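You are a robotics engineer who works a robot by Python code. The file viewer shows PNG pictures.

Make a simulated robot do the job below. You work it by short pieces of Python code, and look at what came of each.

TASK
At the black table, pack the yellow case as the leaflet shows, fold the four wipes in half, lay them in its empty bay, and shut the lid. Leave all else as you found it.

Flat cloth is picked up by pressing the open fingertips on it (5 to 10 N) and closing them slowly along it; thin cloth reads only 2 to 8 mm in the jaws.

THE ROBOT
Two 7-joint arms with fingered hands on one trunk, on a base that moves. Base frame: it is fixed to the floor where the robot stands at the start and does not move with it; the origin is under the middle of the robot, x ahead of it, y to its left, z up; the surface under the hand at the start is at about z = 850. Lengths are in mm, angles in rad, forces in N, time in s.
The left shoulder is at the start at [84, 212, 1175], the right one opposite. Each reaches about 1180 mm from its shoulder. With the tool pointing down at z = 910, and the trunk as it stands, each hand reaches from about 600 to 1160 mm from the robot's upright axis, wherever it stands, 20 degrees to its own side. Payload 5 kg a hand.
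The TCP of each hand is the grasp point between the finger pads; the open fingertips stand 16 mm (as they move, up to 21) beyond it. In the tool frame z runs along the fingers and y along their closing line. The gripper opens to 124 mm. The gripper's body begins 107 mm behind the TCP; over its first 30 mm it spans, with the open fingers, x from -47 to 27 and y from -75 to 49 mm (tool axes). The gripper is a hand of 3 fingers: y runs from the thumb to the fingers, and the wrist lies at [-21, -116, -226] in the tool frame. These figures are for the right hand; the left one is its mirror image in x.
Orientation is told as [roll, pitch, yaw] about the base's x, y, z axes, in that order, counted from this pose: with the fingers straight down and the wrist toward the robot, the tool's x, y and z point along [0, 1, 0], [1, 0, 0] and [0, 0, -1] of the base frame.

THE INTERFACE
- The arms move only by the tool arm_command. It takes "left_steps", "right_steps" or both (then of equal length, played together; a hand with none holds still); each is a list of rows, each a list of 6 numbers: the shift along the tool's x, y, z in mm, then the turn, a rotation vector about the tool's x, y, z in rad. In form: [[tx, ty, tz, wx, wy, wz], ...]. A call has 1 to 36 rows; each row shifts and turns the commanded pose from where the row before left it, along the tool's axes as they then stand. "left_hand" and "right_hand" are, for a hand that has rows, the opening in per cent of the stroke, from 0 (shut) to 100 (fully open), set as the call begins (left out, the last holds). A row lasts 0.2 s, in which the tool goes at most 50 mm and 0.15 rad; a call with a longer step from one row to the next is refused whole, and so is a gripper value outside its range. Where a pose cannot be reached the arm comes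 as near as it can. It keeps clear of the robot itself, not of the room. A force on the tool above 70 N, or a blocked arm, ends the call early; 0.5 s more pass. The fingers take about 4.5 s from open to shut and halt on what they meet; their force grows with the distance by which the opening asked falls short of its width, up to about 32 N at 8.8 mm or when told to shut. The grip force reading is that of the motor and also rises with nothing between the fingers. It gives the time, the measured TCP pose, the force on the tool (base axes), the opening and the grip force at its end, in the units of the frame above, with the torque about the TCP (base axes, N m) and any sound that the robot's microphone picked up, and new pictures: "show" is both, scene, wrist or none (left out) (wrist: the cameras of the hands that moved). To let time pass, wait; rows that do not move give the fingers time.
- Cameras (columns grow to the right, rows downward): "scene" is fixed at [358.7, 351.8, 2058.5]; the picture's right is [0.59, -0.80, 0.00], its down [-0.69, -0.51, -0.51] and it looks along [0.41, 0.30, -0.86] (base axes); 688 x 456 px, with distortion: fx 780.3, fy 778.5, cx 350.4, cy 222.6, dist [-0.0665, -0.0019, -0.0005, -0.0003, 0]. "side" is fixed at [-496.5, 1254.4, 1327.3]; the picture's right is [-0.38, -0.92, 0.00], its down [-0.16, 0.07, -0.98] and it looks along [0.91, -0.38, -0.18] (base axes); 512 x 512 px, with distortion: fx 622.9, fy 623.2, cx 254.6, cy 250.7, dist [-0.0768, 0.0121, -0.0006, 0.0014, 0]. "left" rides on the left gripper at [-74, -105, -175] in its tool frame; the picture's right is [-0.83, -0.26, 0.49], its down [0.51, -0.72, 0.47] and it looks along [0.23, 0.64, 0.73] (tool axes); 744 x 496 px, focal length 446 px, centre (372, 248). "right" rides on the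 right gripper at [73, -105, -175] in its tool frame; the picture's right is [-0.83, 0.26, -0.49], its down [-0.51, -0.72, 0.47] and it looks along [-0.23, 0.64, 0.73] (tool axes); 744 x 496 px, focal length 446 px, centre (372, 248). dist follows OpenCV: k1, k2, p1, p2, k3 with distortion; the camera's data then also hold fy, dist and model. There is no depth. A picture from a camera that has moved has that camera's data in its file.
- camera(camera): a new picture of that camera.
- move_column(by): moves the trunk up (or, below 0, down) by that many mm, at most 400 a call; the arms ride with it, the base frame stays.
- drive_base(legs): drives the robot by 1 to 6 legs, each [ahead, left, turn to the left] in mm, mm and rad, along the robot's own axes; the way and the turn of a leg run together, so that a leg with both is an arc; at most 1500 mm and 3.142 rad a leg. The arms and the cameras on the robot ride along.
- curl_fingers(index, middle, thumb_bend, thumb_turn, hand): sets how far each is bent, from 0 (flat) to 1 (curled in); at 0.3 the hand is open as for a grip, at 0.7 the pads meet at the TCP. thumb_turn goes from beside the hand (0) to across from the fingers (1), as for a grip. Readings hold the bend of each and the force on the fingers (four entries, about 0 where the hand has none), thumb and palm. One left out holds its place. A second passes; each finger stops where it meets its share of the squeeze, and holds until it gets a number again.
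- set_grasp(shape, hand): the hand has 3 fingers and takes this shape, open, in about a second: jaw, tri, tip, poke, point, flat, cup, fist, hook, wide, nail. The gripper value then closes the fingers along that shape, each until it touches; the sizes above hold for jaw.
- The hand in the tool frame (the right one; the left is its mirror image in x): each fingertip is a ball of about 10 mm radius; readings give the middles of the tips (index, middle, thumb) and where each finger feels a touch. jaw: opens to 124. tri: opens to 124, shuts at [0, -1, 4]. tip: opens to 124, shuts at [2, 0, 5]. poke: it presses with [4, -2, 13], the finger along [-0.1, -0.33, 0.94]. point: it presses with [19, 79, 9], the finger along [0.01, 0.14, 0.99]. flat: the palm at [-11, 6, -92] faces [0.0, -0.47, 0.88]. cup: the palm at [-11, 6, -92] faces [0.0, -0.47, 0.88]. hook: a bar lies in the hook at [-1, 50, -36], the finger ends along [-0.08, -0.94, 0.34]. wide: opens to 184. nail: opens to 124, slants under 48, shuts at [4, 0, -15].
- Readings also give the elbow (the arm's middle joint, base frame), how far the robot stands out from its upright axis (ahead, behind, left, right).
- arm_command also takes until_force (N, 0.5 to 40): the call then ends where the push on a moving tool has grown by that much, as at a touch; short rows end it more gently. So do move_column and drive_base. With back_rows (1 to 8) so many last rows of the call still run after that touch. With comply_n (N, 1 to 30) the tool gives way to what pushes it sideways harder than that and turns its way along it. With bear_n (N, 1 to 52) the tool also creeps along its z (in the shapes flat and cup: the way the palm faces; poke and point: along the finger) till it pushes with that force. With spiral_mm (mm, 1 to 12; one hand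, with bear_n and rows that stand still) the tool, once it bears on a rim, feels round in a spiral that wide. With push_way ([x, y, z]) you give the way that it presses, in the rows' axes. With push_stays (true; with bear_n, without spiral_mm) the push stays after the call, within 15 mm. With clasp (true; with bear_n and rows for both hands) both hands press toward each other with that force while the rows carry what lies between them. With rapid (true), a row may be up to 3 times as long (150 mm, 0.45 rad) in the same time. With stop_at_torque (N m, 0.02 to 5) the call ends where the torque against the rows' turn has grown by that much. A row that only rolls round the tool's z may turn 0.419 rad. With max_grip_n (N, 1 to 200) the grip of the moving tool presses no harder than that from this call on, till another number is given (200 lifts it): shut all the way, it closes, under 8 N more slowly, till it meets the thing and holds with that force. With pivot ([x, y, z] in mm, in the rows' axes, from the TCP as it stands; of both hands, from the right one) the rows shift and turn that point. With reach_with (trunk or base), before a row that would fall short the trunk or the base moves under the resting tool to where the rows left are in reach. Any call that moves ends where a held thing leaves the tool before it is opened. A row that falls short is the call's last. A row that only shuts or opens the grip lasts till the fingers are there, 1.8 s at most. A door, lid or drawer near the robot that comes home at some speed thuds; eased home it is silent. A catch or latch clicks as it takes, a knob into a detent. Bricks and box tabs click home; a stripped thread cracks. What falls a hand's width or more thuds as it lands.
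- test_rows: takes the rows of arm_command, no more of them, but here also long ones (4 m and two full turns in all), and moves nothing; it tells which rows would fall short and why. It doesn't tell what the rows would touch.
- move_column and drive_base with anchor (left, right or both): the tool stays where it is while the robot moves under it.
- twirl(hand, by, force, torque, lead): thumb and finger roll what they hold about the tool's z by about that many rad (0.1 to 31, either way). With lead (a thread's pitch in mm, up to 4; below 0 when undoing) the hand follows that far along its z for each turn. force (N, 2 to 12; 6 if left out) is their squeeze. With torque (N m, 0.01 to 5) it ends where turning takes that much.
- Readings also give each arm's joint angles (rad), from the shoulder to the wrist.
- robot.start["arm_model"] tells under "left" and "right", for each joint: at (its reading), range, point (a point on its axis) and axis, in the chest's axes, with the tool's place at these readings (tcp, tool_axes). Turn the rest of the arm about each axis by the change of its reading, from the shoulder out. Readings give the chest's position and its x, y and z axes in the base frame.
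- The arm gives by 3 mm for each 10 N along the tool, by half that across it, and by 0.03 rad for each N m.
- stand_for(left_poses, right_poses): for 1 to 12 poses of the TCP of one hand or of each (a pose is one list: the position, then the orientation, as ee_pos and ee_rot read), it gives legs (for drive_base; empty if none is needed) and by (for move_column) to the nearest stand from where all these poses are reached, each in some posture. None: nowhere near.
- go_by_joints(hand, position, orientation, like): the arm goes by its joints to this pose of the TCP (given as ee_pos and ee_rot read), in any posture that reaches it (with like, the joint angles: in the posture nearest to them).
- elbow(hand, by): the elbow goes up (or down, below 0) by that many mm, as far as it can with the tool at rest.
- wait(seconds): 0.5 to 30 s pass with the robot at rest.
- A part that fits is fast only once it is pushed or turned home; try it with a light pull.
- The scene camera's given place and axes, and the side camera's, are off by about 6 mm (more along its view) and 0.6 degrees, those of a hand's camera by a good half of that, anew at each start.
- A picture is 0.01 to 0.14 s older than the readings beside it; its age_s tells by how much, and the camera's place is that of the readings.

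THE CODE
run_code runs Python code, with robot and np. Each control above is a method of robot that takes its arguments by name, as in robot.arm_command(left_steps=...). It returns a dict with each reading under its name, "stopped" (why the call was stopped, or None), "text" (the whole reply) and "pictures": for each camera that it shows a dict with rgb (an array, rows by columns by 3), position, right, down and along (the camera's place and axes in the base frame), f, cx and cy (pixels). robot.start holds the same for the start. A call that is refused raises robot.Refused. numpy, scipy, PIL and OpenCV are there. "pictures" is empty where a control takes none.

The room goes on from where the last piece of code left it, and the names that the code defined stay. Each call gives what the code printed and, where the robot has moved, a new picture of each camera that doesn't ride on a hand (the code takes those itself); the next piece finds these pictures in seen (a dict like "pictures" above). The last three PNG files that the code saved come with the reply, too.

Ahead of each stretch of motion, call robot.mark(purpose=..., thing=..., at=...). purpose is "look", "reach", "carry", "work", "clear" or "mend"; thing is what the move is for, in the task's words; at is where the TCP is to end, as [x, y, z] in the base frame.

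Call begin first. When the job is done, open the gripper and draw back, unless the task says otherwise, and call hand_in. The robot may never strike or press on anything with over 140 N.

Request:
begin()

```text
The code runs in /workdir/runs/start0.
time_s: 0.0
left_ee_pos: [448.4, 485.6, 1207.7]
left_ee_rot: [0.004, 0.007, 0.002]
left_ft_force: [0.0, 0.0, 0.0]
left_wrist_torque: [0.0, 0.0, 0.0]
left_opening: 123.6
left_gripper_force: 0.0
left_shape: jaw
left_bend: [0.3, 0.3, 0.3, 0.97]
left_finger forces: [0.0, 0.1, 0.1, 0.1, 0.1, 0.1]
left_fingertips: [[-8.3, 71.2, 3.9], [16.1, 71.3, 4.2], [-0.2, -71.7, 1.8]]
left_joint angles: [-0.171, 1.407, 1.529, 2.243, 1.644, -1.723, 0.513]
left_elbow: [56.1, 690.0, 1141.0]
right_ee_pos: [826.4, 99.9, 1186.2]
right_ee_rot: [0.0, -0.005, -0.002]
right_ft_force: [0.0, 0.0, 0.0]
right_wrist_torque: [0.0, 0.0, 0.0]
right_opening: 123.6
right_gripper_force: 0.0
right_shape: jaw
right_bend: [0.3, 0.3, 0.3, 0.97]
right_finger forces: [0.0, 0.0, 0.0, 0.0, 0.1, 0.1]
right_fingertips: [[9.2, 71.3, 4.3], [-15.6, 72.6, 4.9], [-0.9, -71.9, 1.8]]
right_joint angles: [2.435, 0.293, -1.503, 1.477, -1.89, 1.51, -1.958]
right_elbow: [527.9, -315.9, 1320.9]
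trunk travel left (down, up): [-369.0, 195.0]
robot x, y, heading: [3.3, 0.6, 0.0]
stands out: [920.0, 280.0, 770.0, 390.0]
chest position: [66.5, 0.0, 1185.4]
chest axes: [[0.8519, 0.0, -0.5237], [0.0, 1.0, 0.0], [0.5237, 0.0, 0.8519]]
at 0 s; pictures: scene, side
```

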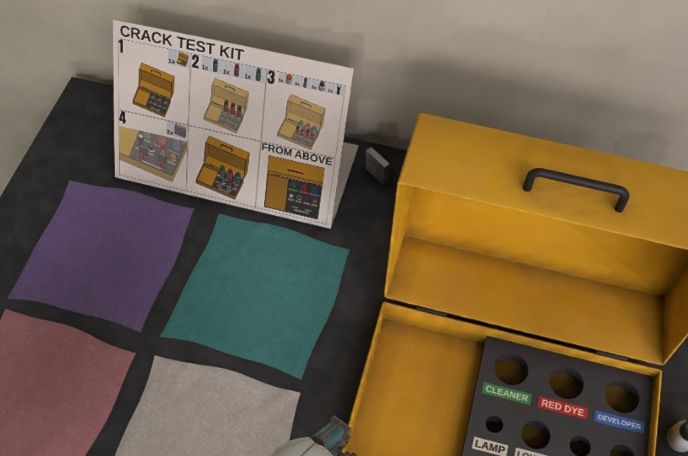

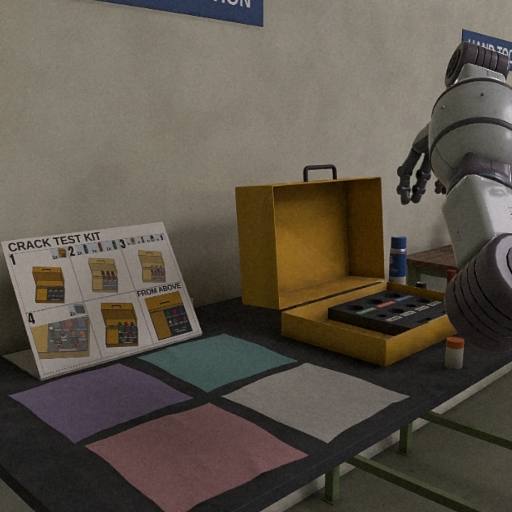

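```python
from PIL import Image
import numpy as np, cv2
print(robot.start.keys())
print(robot.start['pictures'].keys())
for k,v in robot.start['pictures']['scene'].items():
    if k!='rgb': print(k,v)
P={}
for c in ['left','right','scene','side']:
    r=robot.camera(camera=c)
    P[c]=r['pictures'][c]
    print(c,{k:v for k,v in P[c].items() if k!='rgb'})
Image.fromarray(P['left']['rgb']).save('l.png')
Image.fromarray(P['right']['rgb']).save('r.png')
Image.fromarray(P['scene']['rgb']).resize((688*2,456*2),Image.LANCZOS).save('s.png')
print(robot.start['arm_model'])
```

```text
dict_keys(['stopped', 'text', 'time_s', 'left_ee_pos', 'left_ee_rot', 'left_ft_force', 'left_wrist_torque', 'left_opening', 'left_gripper_force', 'left_shape', 'left_bend', 'left_finger forces', 'left_fingertips', 'left_joint angles', 'left_elbow', 'right_ee_pos', 'right_ee_rot', 'right_ft_force', 'right_wrist_torque', 'right_opening', 'right_gripper_force', 'right_shape', 'right_bend', 'right_finger forces', 'right_fingertips', 'right_joint angles', 'right_elbow', 'trunk travel left (down, up)', 'robot x, y, heading', 'stands out', 'chest position', 'chest axes', 'pictures', 'arm_model'])
dict_keys(['scene', 'right', 'left', 'side'])
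position [ 358.7  351.8 2058.5]
right [ 0.5937 -0.8047  0.    ]
down [-0.6906 -0.5095 -0.5134]
along [ 0.4131  0.3048 -0.8582]
f 780.3
cx 350.4
cy 222.6
fy 778.5
dist [-0.0665 -0.0019 -0.0005 -0.0003  0.    ]
model radial
age_s 0.082
left {'position': array([ 345. ,  411.2, 1382. ]), 'right': array([-0.2636, -0.8282, -0.4945]), 'down': array([-0.7248,  0.5084, -0.465 ]), 'along': array([ 0.6365,  0.2359, -0.7343]), 'f': 445.8, 'cx': 372.0, 'cy': 248.0, 'age_s': 0.047}
right {'position': array([ 719.7,  174. , 1360.1]), 'right': array([ 0.2568, -0.8314,  0.4926]), 'down': array([-0.7196, -0.5048, -0.4768]), 'along': array([ 0.6451, -0.2321, -0.728 ]), 'f': 445.8, 'cx': 372.0, 'cy': 248.0, 'age_s': 0.046}
scene {'position': array([ 358.7,  351.8, 2058.5]), 'right': array([ 0.5937, -0.8047,  0.    ]), 'down': array([-0.6906, -0.5095, -0.5134]), 'along': array([ 0.4131,  0.3048, -0.8582]), 'f': 780.3, 'cx': 350.4, 'cy': 222.6, 'fy': 778.5, 'dist': array([-0.0665, -0.0019, -0.0005, -0.0003,  0.    ]), 'model': 'radial', 'age_s': 0.082}
side {'position': array([-496.5, 1254.4, 1327.3]), 'right': array([-0.3828, -0.9238,  0.    ]), 'down': array([-0.1636,  0.0678, -0.9842]), 'along': array([ 0.9092, -0.3767, -0.1771]), 'f': 622.9, 'cx': 254.6, 'cy': 250.7, 'fy': 623.2, 'dist': array([-0.0768,  0.0121, -0.0006,  0.0014,  0.    ]), 'model': 'radial', 'age_s': 0.072}
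{'left': {'at': [-0.17017, 1.40621, 1.52873, 2.24292, 1.64375, -1.72316, 0.51295], 'range': [[-1.15192, 2.96706], [-0.40143, 2.56563], [-2.56563, 2.56563], [0.03491, 2.51327], [-2.86234, 2.86234], [-2.00713, 2.00713], [-3.00197, 3.00197]], 'point': [[20.0, 127.9, 0.0], [20.0, 211.7, 0.0], [16.0, 353.3, -23.2], [14.2, 689.5, -42.6], [43.6, 652.2, 95.3], [97.7, 506.2, 352.0], [148.8, 506.5, 331.6]], 'axis': [[0.0, -1.0, 0.0], [0.9856, 0.0, -0.1694], [0.0277, -0.9865, 0.1614], [0.9777, -0.0069, -0.21], [-0.1803, 0.4861, -0.8551], [-0.179, -0.871, -0.4575], [-0.9286, -0.004, 0.371]], 'slides': [False, False, False, False, False, False, False], 'tcp': [313.7, 485.9, 219.2], 'tool_axes': [[-0.0035, 1.0, 0.002], [0.8552, 0.002, 0.5183], [0.5183, 0.0035, -0.8552]]}, 'right': {'at': [2.43491, 0.29322, -1.5029, 1.4762, -1.89037, 1.50936, -1.95843], 'range': [[-1.15192, 2.96706], [-0.40143, 2.56563], [-2.56563, 2.56563], [0.03491, 2.51327], [-2.86234, 2.86234], [-2.00713, 2.00713], [-3.00197, 3.00197]], 'point': [[20.0, -128.0, 0.0], [20.0, -211.7, 0.0], [109.2, -253.2, 104.5], [322.2, -315.7, 357.8], [371.4, -198.8, 429.7], [429.5, 78.6, 529.0], [480.9, 78.5, 509.2]], 'axis': [[0.0, -1.0, 0.0], [0.7605, 0.0, -0.6493], [0.6216, -0.2891, 0.728], [-0.7715, -0.065, 0.6329], [0.1937, 0.9236, 0.3309], [-0.3329, 0.3792, -0.8633], [0.933, -0.0003, -0.3599]], 'slides': [False, False, False, False, False, False, False], 'tcp': [647.0, 99.9, 398.8], 'tool_axes': [[0.0007, 1.0, 0.0012], [0.8489, -0.0012, 0.5285], [0.5285, 0.0006, -0.8489]]}}
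at 0 s; pictures: l.png, r.png, s.png
```

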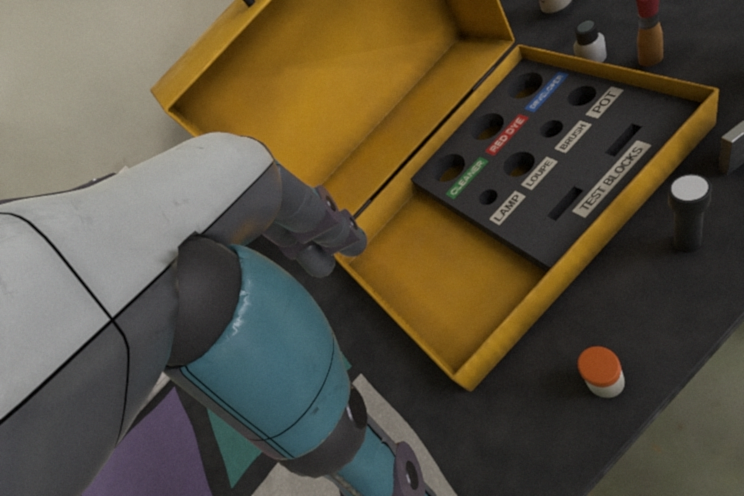

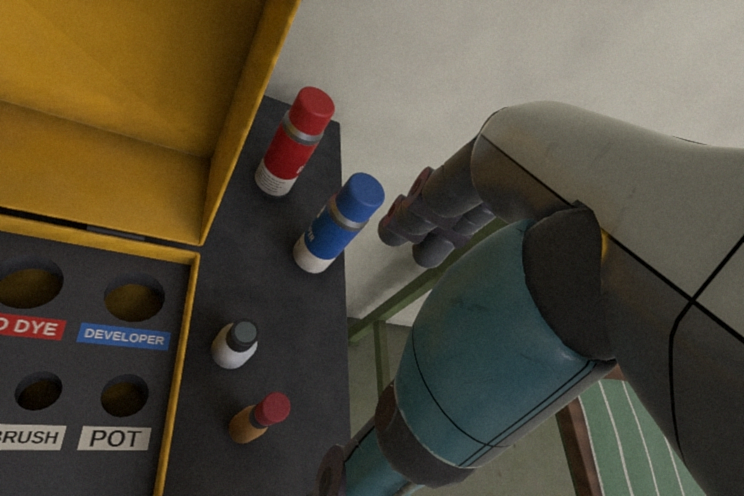

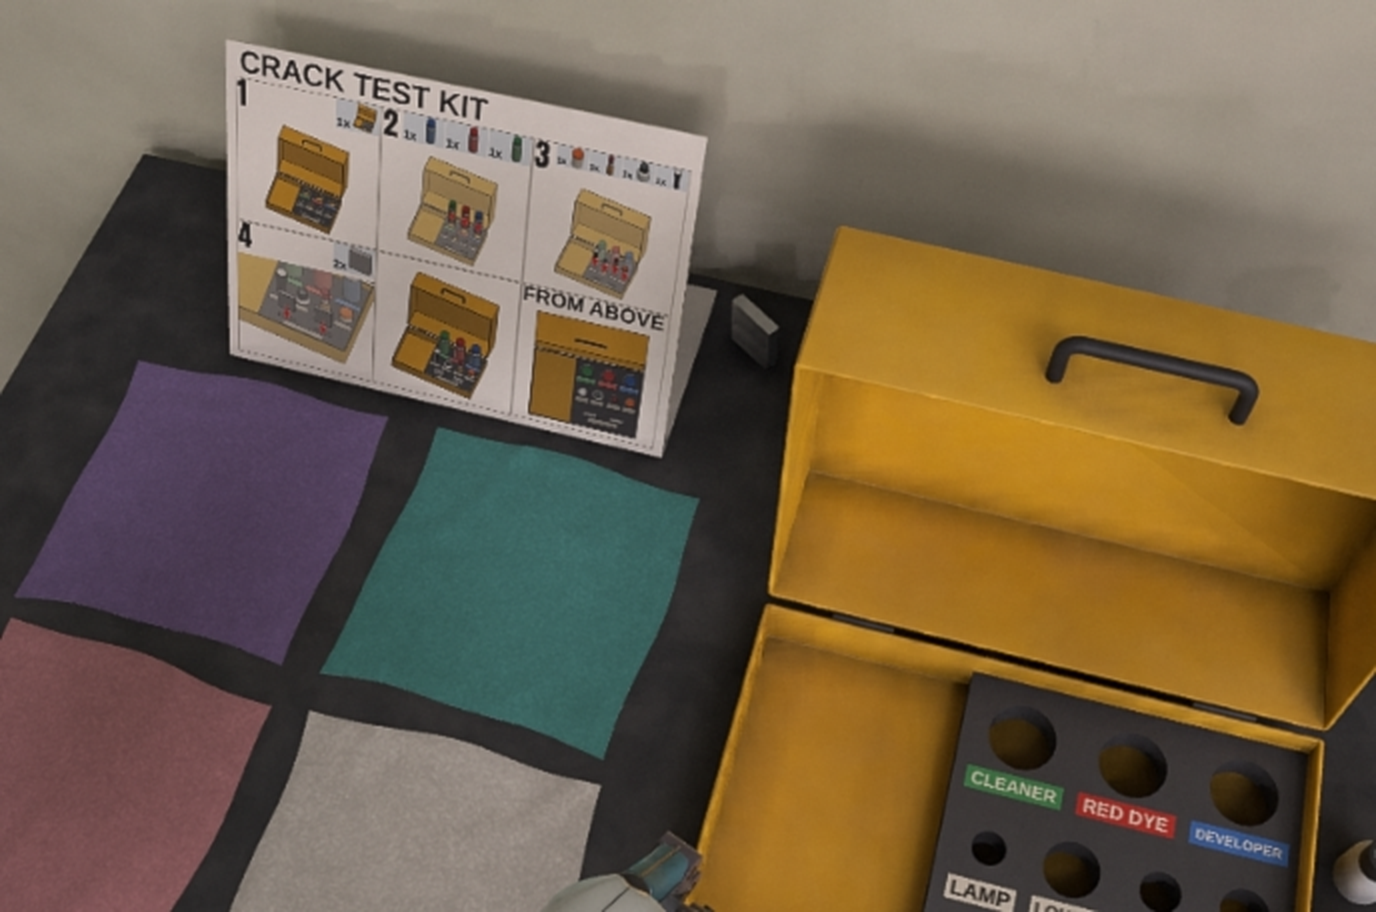

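```python
def avg(c,n=8):
    ims=[robot.camera(camera=c)['pictures'][c] for _ in range(n)]
    p=dict(ims[-1]); p['rgb']=np.mean([i['rgb'].astype(float) for i in ims],0).round().astype(np.uint8)
    return p
P0={c:avg(c) for c in ['left','right','scene','side']}
def crop(p,box,s,name,gain=1.0):
    im=Image.fromarray(np.clip(p['rgb'].astype(float)*gain,0,255).astype(np.uint8)).crop(box)
    im=im.resize((int(im.width*s),int(im.height*s)),Image.LANCZOS); im.save(name)
crop(P0['scene'],(105,10,365,235),5,'a.png',1.15)
crop(P0['side'],(0,210,215,390),6,'b.png',1.4)
crop(P0['side'],(230,150,512,400),5,'c.png',1.5)
```

```text
at 0 s; pictures: a.png, b.png, c.png
```

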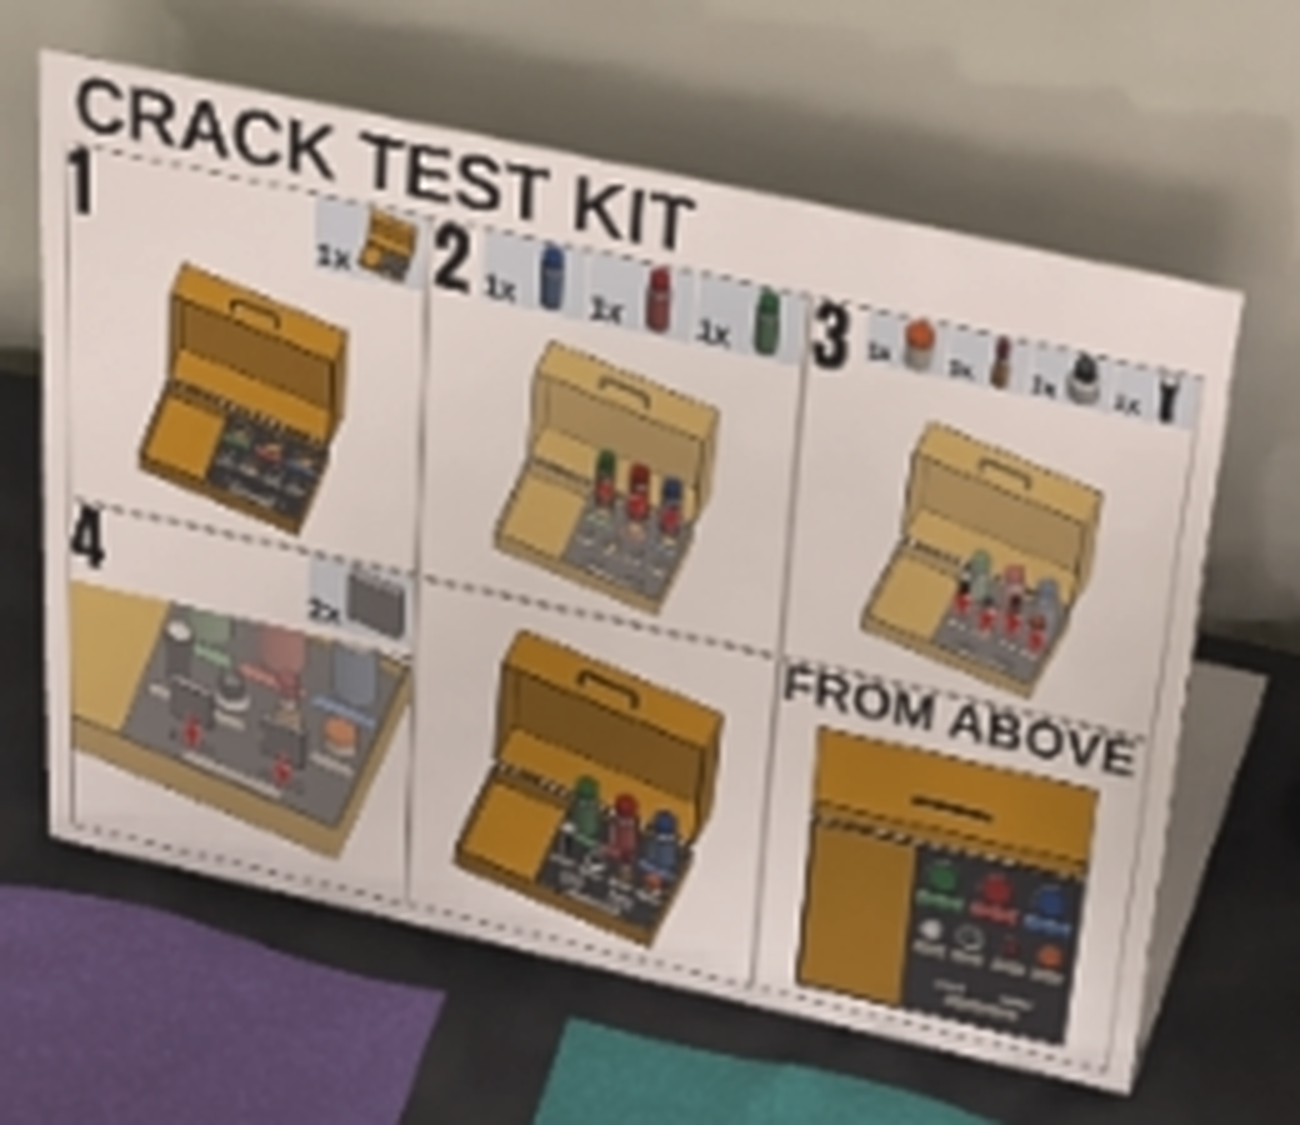

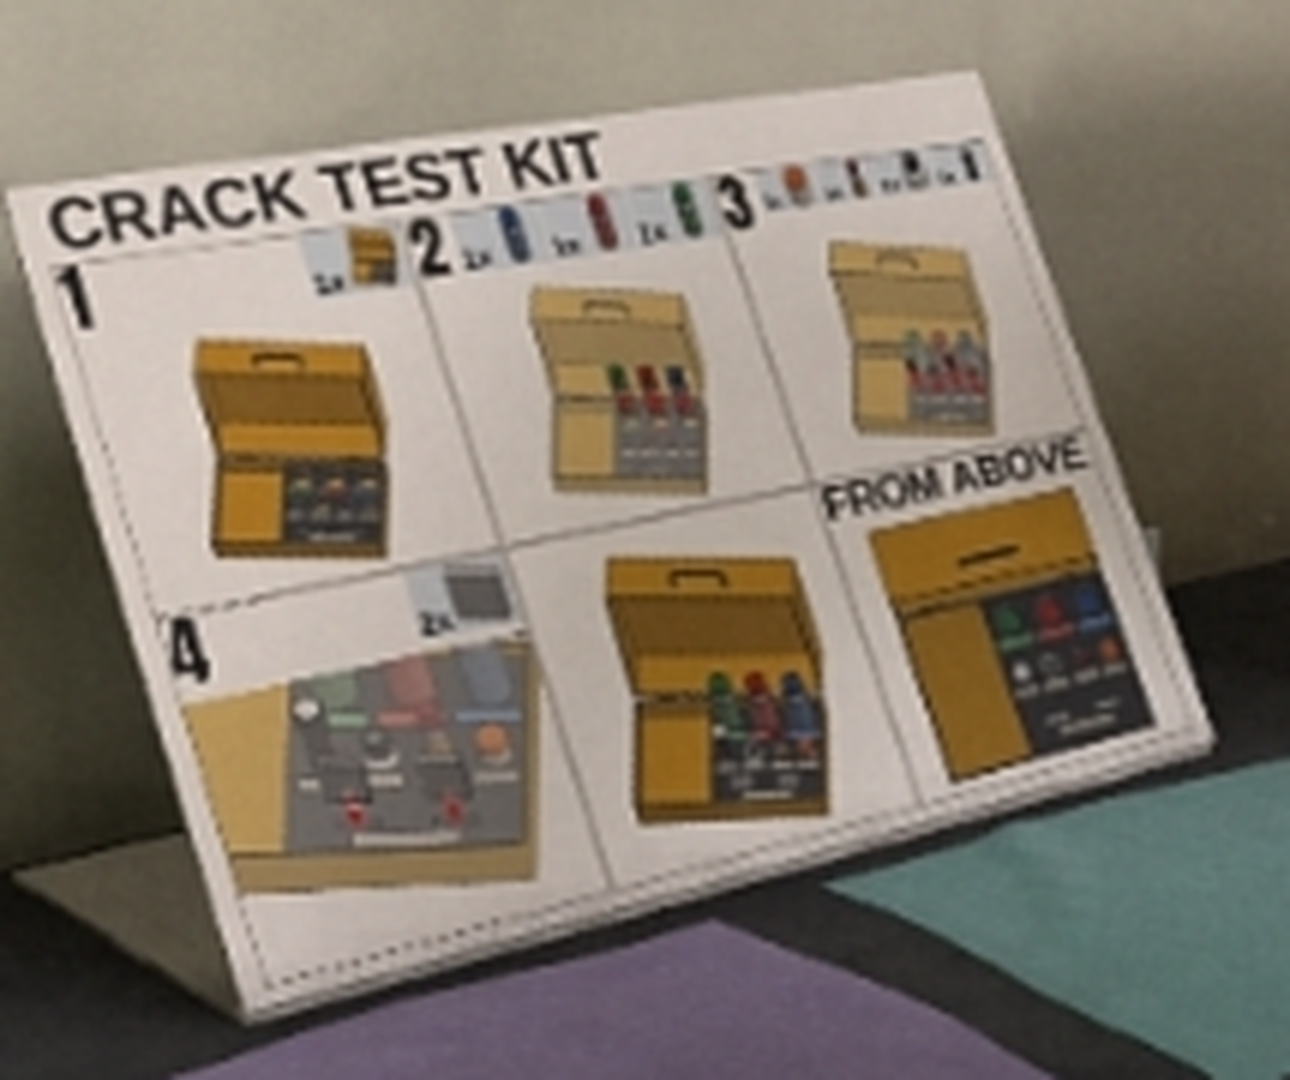

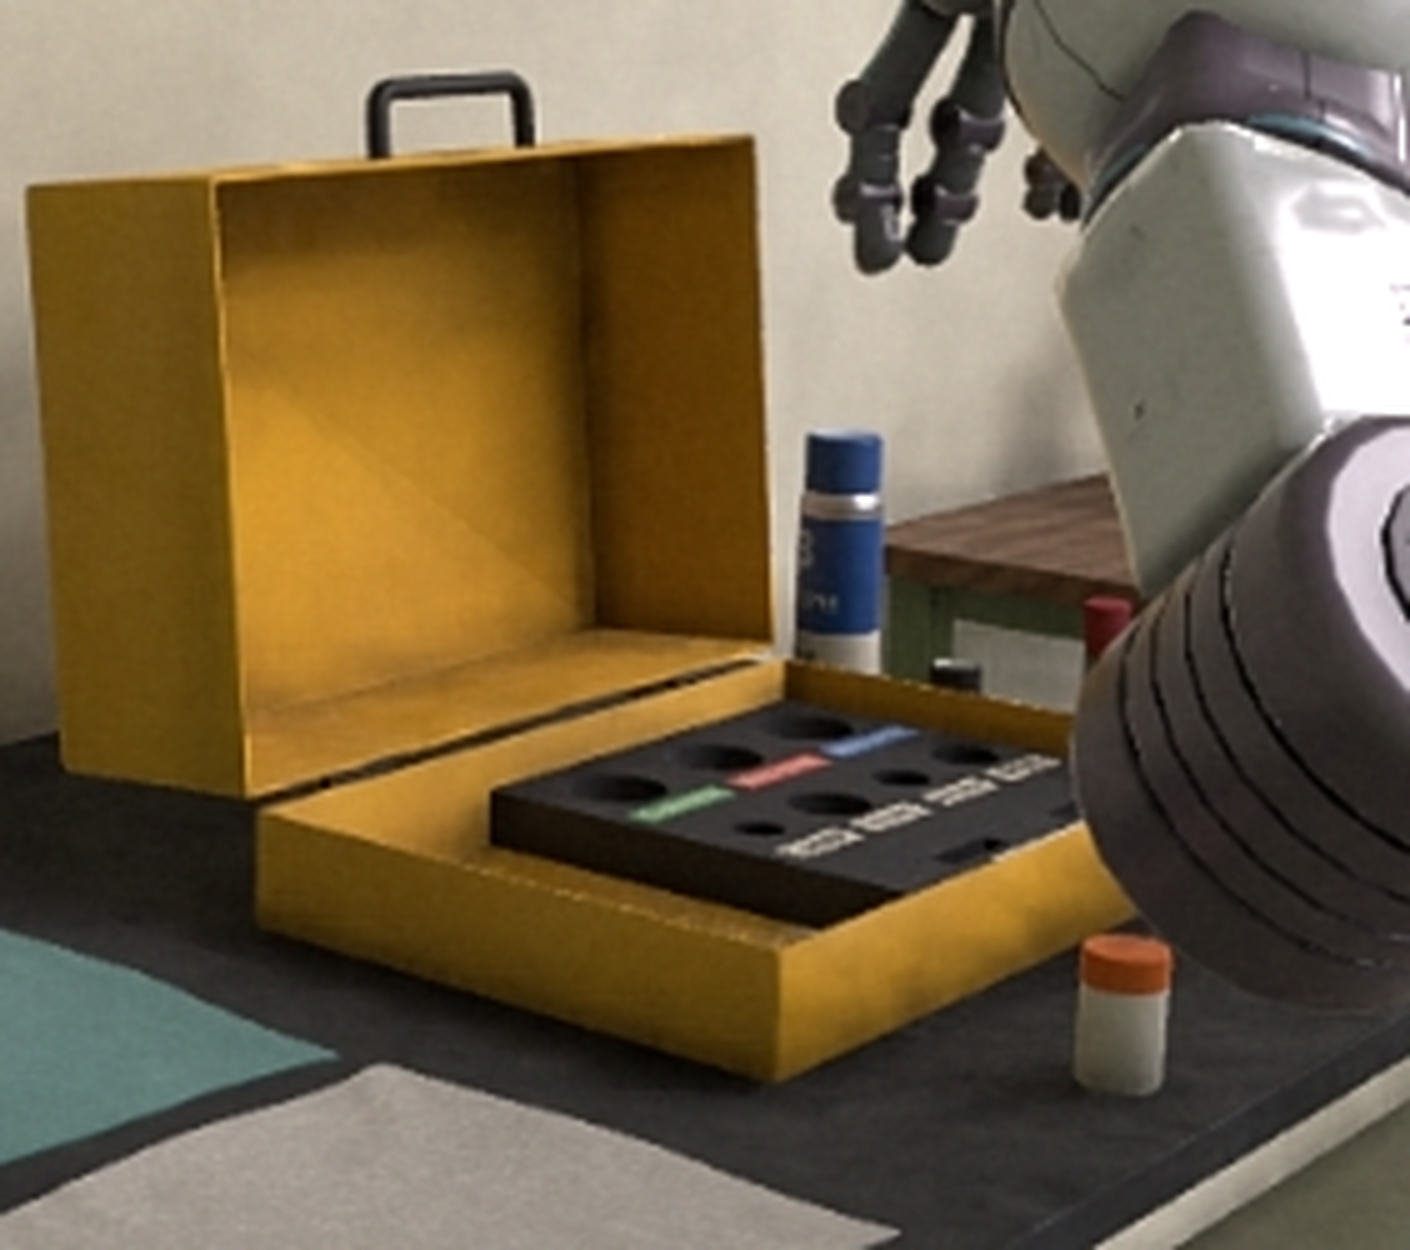

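```python
from scipy.spatial.transform import Rotation as Rot
from scipy.optimize import least_squares
np.set_printoptions(precision=1,suppress=True,linewidth=160)
def KD(p):
    K=np.array([[p['f'],0,p['cx']],[0,p.get('fy',p['f']),p['cy']],[0,0,1.]])
    return K,np.array(p.get('dist',np.zeros(5)),float)
def Rc(p):
    M=np.array([p['right'],p['down'],p['along']],float).T
    U,_,V=np.linalg.svd(M); return U@V
def ray(p,uv):
    K,D=KD(p)
    xy=cv2.undistortPoints(np.array([[uv]],float),K,D)[0,0]
    d=Rc(p)@np.array([xy[0],xy[1],1.]); return np.array(p['position'],float),d/np.linalg.norm(d)
def onz(p,uv,z):
    o,d=ray(p,uv); return o+d*(z-o[2])/d[2]
def proj(p,X):
    K,D=KD(p); X=np.atleast_2d(np.array(X,float))
    Xc=(X-np.array(p['position']))@Rc(p)
    uv,_=cv2.projectPoints(Xc,np.zeros(3),np.zeros(3),K,D); return uv[:,0,:]
def tri(*obs):
    A=np.zeros((3,3));b=np.zeros(3);rs=[]
    for p,uv in obs:
        o,d=ray(p,uv);M=np.eye(3)-np.outer(d,d);A+=M;b+=M@o;rs.append((o,M))
    X=np.linalg.solve(A,b); return X,[round(float(np.linalg.norm(M@(X-o))),1) for o,M in rs]
def ortho(p,z,xr,yr,s=1.0,name=None,gain=1.3,grid=50):
    # top view: up=+x, left=+y
    xs=np.arange(xr[1],xr[0],-1/s); ys=np.arange(yr[1],yr[0],-1/s)
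    Y,X=np.meshgrid(ys,xs)
    pts=np.stack([X.ravel(),Y.ravel(),np.full(X.size,z)],1)
    Xc=(pts-np.array(p['position']))@Rc(p)
    K,D=KD(p)
    xn=Xc[:,0]/Xc[:,2]; yn=Xc[:,1]/Xc[:,2]; r2=xn**2+yn**2
    k=1+D[0]*r2+D[1]*r2**2
    u=K[0,0]*(xn*k+2*D[2]*xn*yn+D[3]*(r2+2*xn**2))+K[0,2]; v=K[1,1]*(yn*k+D[2]*(r2+2*yn**2)+2*D[3]*xn*yn)+K[1,2]
    bad=(Xc[:,2]<1)|(r2>2.5); u[bad]=-10
    im=cv2.remap(p['rgb'],u.reshape(X.shape).astype(np.float32),v.reshape(X.shape).astype(np.float32),cv2.INTER_CUBIC)
    im=np.clip(im.astype(float)*gain,0,255).astype(np.uint8)
    if grid:
        ov=im.copy()
        for x in np.arange(np.ceil(xr[0]/grid)*grid,xr[1],grid):
            r=int(round((xr[1]-x)*s)); cv2.line(ov,(0,r),(im.shape[1],r),(0,255,255),1)
        for y in np.arange(np.ceil(yr[0]/grid)*grid,yr[1],grid):
            c=int(round((yr[1]-y)*s)); cv2.line(ov,(c,0),(c,im.shape[0]),(0,255,255),1)
        im=cv2.addWeighted(im,0.75,ov,0.25,0)
        for x in np.arange(np.ceil(xr[0]/grid)*grid,xr[1],grid):
            r=int(round((xr[1]-x)*s)); cv2.putText(im,str(int(x)),(2,r-2),0,0.4,(255,255,0),1)
        for y in np.arange(np.ceil(yr[0]/grid)*grid,yr[1],grid):
            c=int(round((yr[1]-y)*s)); cv2.putText(im,str(int(y)),(c+2,12),0,0.4,(255,255,0),1)
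    if name: Image.fromarray(im).save(name)
    return im
S,D_,L,R_=P0['scene'],P0['side'],P0['left'],P0['right']
print('teal corner near right',tri((S,(302,378.5)),(D_,(297.5,361))))
print('white far right',tri((S,(300,393)),(D_,(305,363))))
print('purple near left',tri((S,(8,298.5)),(D_,(10,396))))
print('case back left rim',tri((S,(383,302)),(D_,(281.5,312)),(L,(334,257))))
print('case front left rim',tri((D_,(386,340)),(L,(454,378))))
print('case back right rim',tri((S,(661,370.5)),(D_,(386.5,282)),(L,(519,45)),(R_,(199,254))))
print('lid top left front',tri((S,(398,182.5)),(D_,(273,185.5)),(L,(165,110))))
print('lid top left back',tri((S,(420,113.5)),(D_,(235.5,187.5)),(L,(151,91))))
print('cleaner hole',tri((S,(511,369)),(D_,(354,308)),(L,(450,168))))
print('red hole',tri((S,(566,383)),(D_,(373,301.5)),(L,(487,126)),(R_,(28,283))))
print('dev hole',tri((S,(622,396)),(D_,(391,296)),(L,(526,86)),(R_,(134,298))))
print('pot hole',tri((L,(582,96)),(R_,(124,395))))
print('brush hole',tri((S,(580,446)),(L,(551,129)),(R_,(38,390))))
ortho(S,850,(400,1400),(-200,1200),1,'a.png')
ortho(L,850,(400,1400),(-300,900),1,'b.png')
ortho(R_,850,(400,1400),(-400,800),1,'c.png')
```

```text
teal corner near right (array([658.9, 671.7, 849.7]), [2.7, 2.7])
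white far right (array([639.2, 661.1, 849.5]), [4.9, 4.9])
purple near left (array([ 479.1, 1211.6,  894.3]), [64.2, 64.2])
case back left rim (array([813.5, 633.8, 904. ]), [11.4, 14.3, 21.7])
case front left rim (array([532.5, 528.2, 915.7]), [6.0, 6.0])
case back right rim (array([982.1, 216.6, 905.5]), [7.4, 14.2, 16.1, 1.6])
lid top left front (array([ 851.8,  645.2, 1207.9]), [5.8, 10.6, 11.4])
lid top left back (array([ 974.8,  693.1, 1194.4]), [7.3, 12.1, 12.9])
cleaner hole (array([851. , 409.1, 884.4]), [8.0, 10.2, 14.3])
red hole (array([882.7, 328.1, 885.3]), [8.4, 11.5, 13.6, 1.3])
dev hole (array([916.1, 245.9, 883.2]), [8.6, 13.0, 15.7, 1.5])
pot hole (array([833.2, 201.1, 862.5]), [0.4, 0.4])
brush hole (array([811.4, 260.4, 867.5]), [9.6, 4.8, 5.6])
at 0 s; pictures: a.png, b.png, c.png
```

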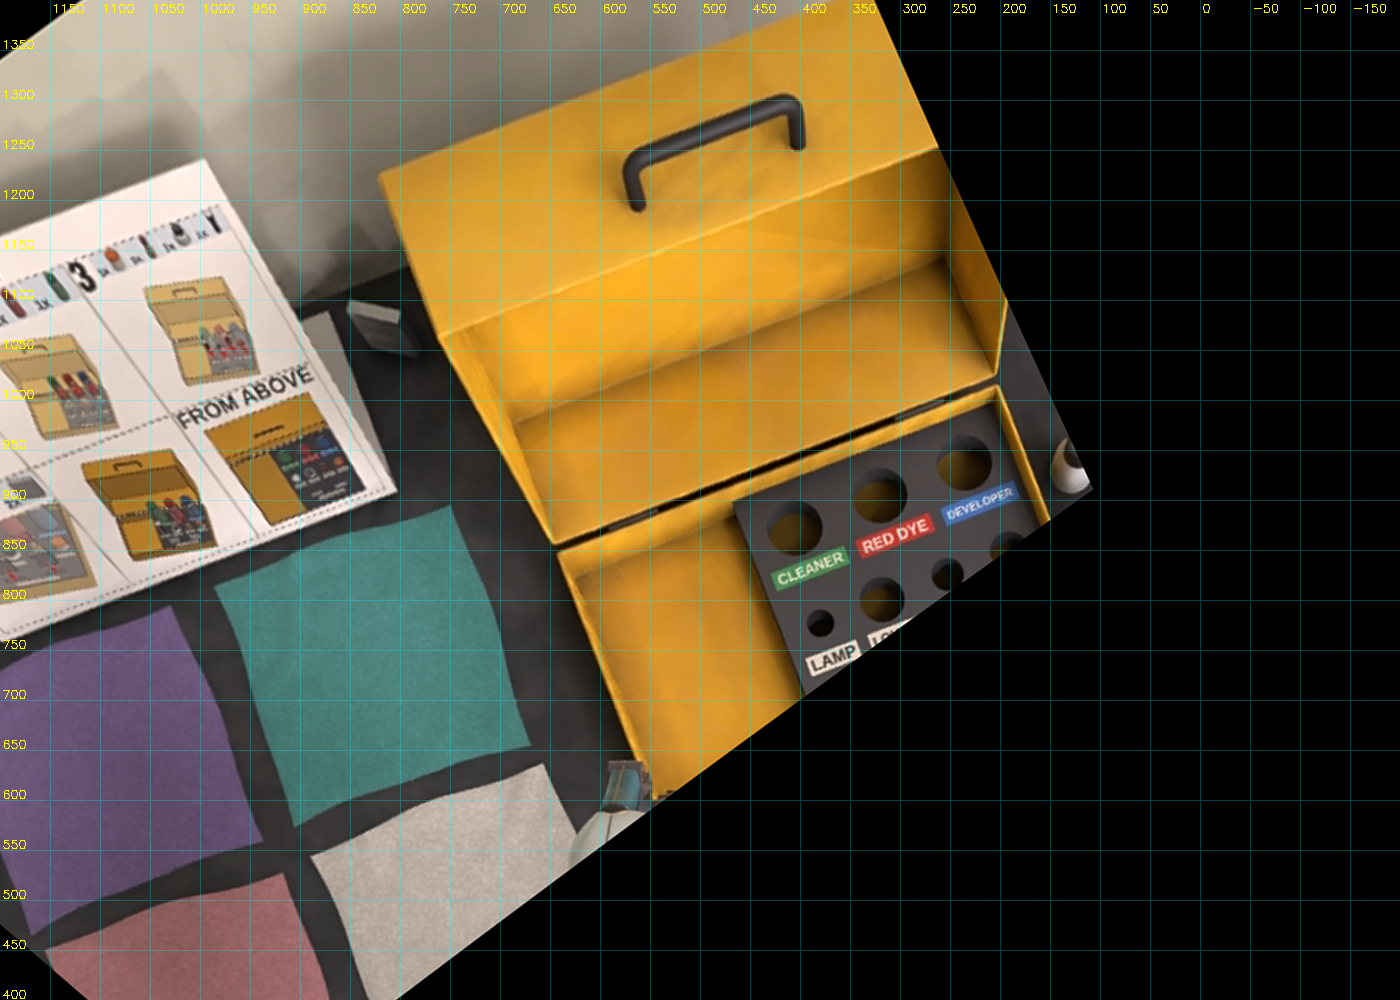

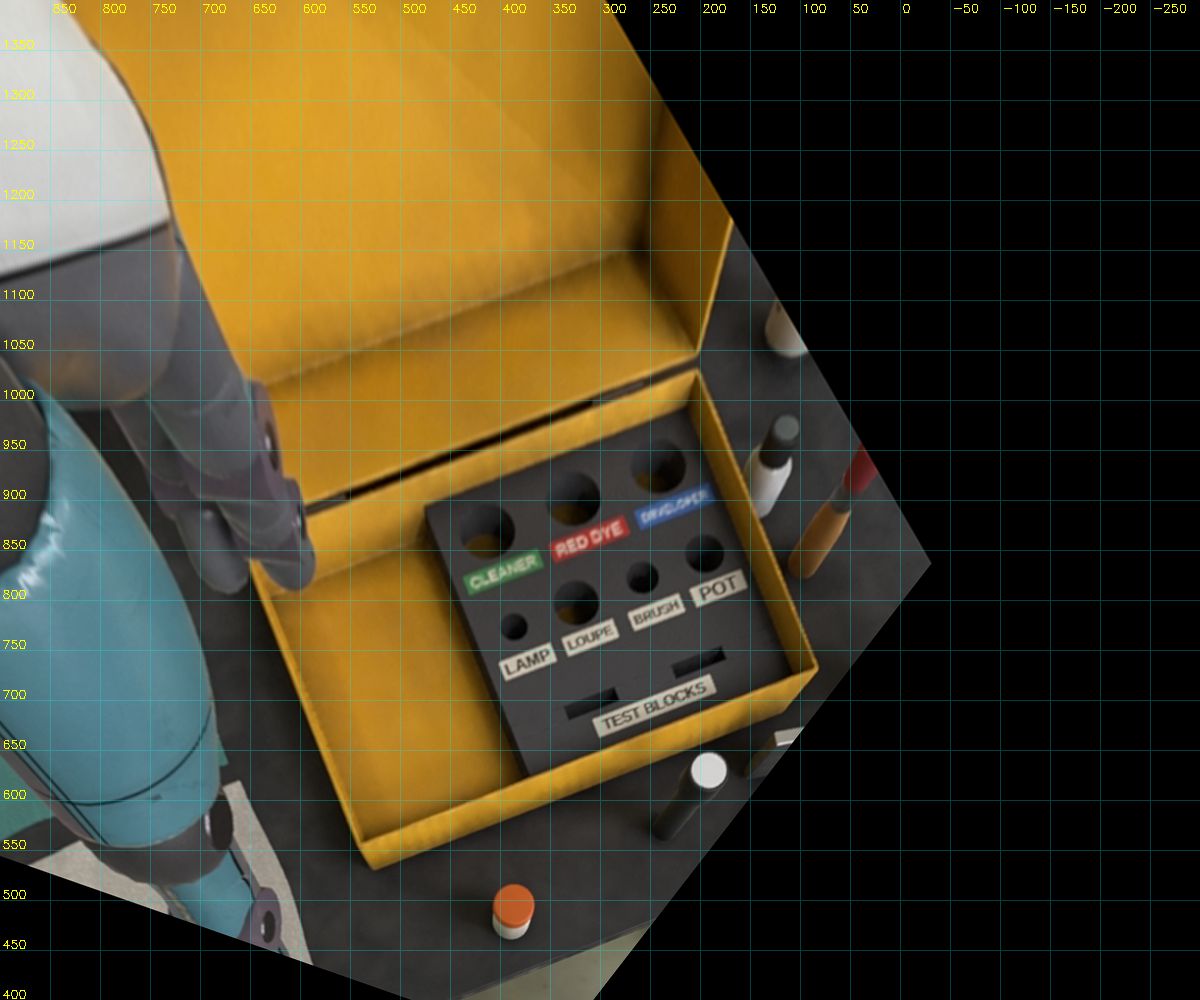

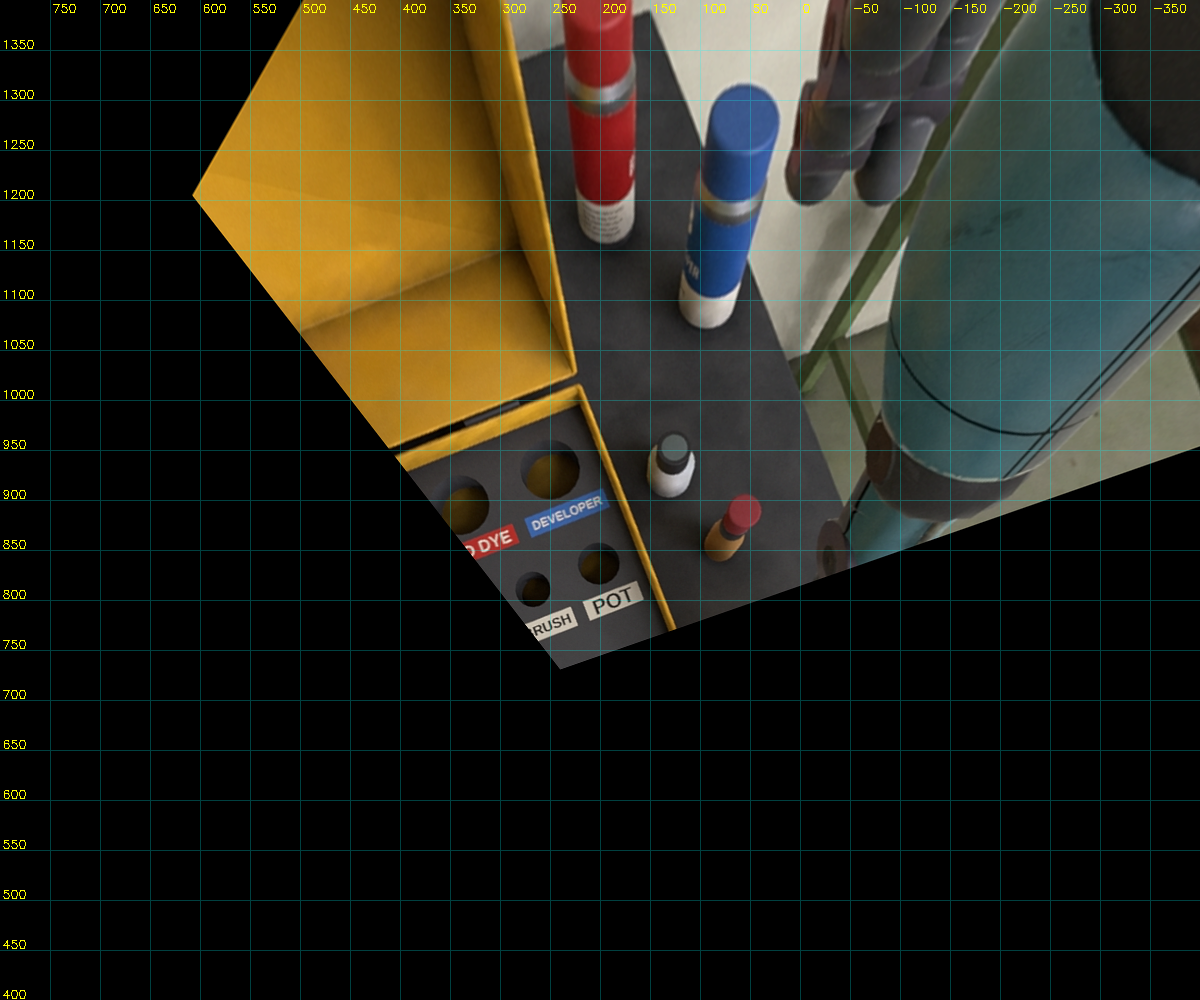

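```python
def zoom(p,box,s,name,gain=1.3,pts=None,step=10,gamma=1.0,lines=None):
    a=np.clip((p['rgb'].astype(float)/255)**gamma*255*gain,0,255).astype(np.uint8)
    x0,y0,x1,y1=box
    M=np.array([[s,0,-x0*s],[0,s,-y0*s]],float)
    im=cv2.warpAffine(a,M,(int((x1-x0)*s),int((y1-y0)*s)),flags=cv2.INTER_CUBIC)
    if step:
        for x in range(int(np.ceil(x0/step)*step),x1,step):
            c=int((x-x0)*s); cv2.line(im,(c,0),(c,6),(0,255,255),1)
            if x%(2*step)==0: cv2.putText(im,str(x),(c-10,18),0,0.4,(0,255,255),1)
        for y in range(int(np.ceil(y0/step)*step),y1,step):
            c=int((y-y0)*s); cv2.line(im,(0,c),(6,c),(0,255,255),1)
            if y%(2*step)==0: cv2.putText(im,str(y),(8,c+4),0,0.4,(0,255,255),1)
    if pts is not None:
        for q in pts:
            if np.all(np.abs(q)<1e4): cv2.circle(im,(int(round((q[0]-x0)*s)),int(round((q[1]-y0)*s))),2,(0,255,0),-1)
    if lines is not None:
        for ln in lines:
            q=((np.array(ln)-[x0,y0])*s).round().astype(np.int32)
            cv2.polylines(im,[q],False,(0,255,0),1,cv2.LINE_AA)
    if name: Image.fromarray(im).save(name)
    return im
zoom(L,(400,0,744,290),4,'a.png',1.3,gamma=0.8)
zoom(R_,(0,70,400,496),3,'b.png',1.3,gamma=0.8)
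zoom(S,(370,280,688,456),4,'c.png',1.3,gamma=0.8);
```

```text
at 0 s; pictures: a.png, b.png, c.png
```

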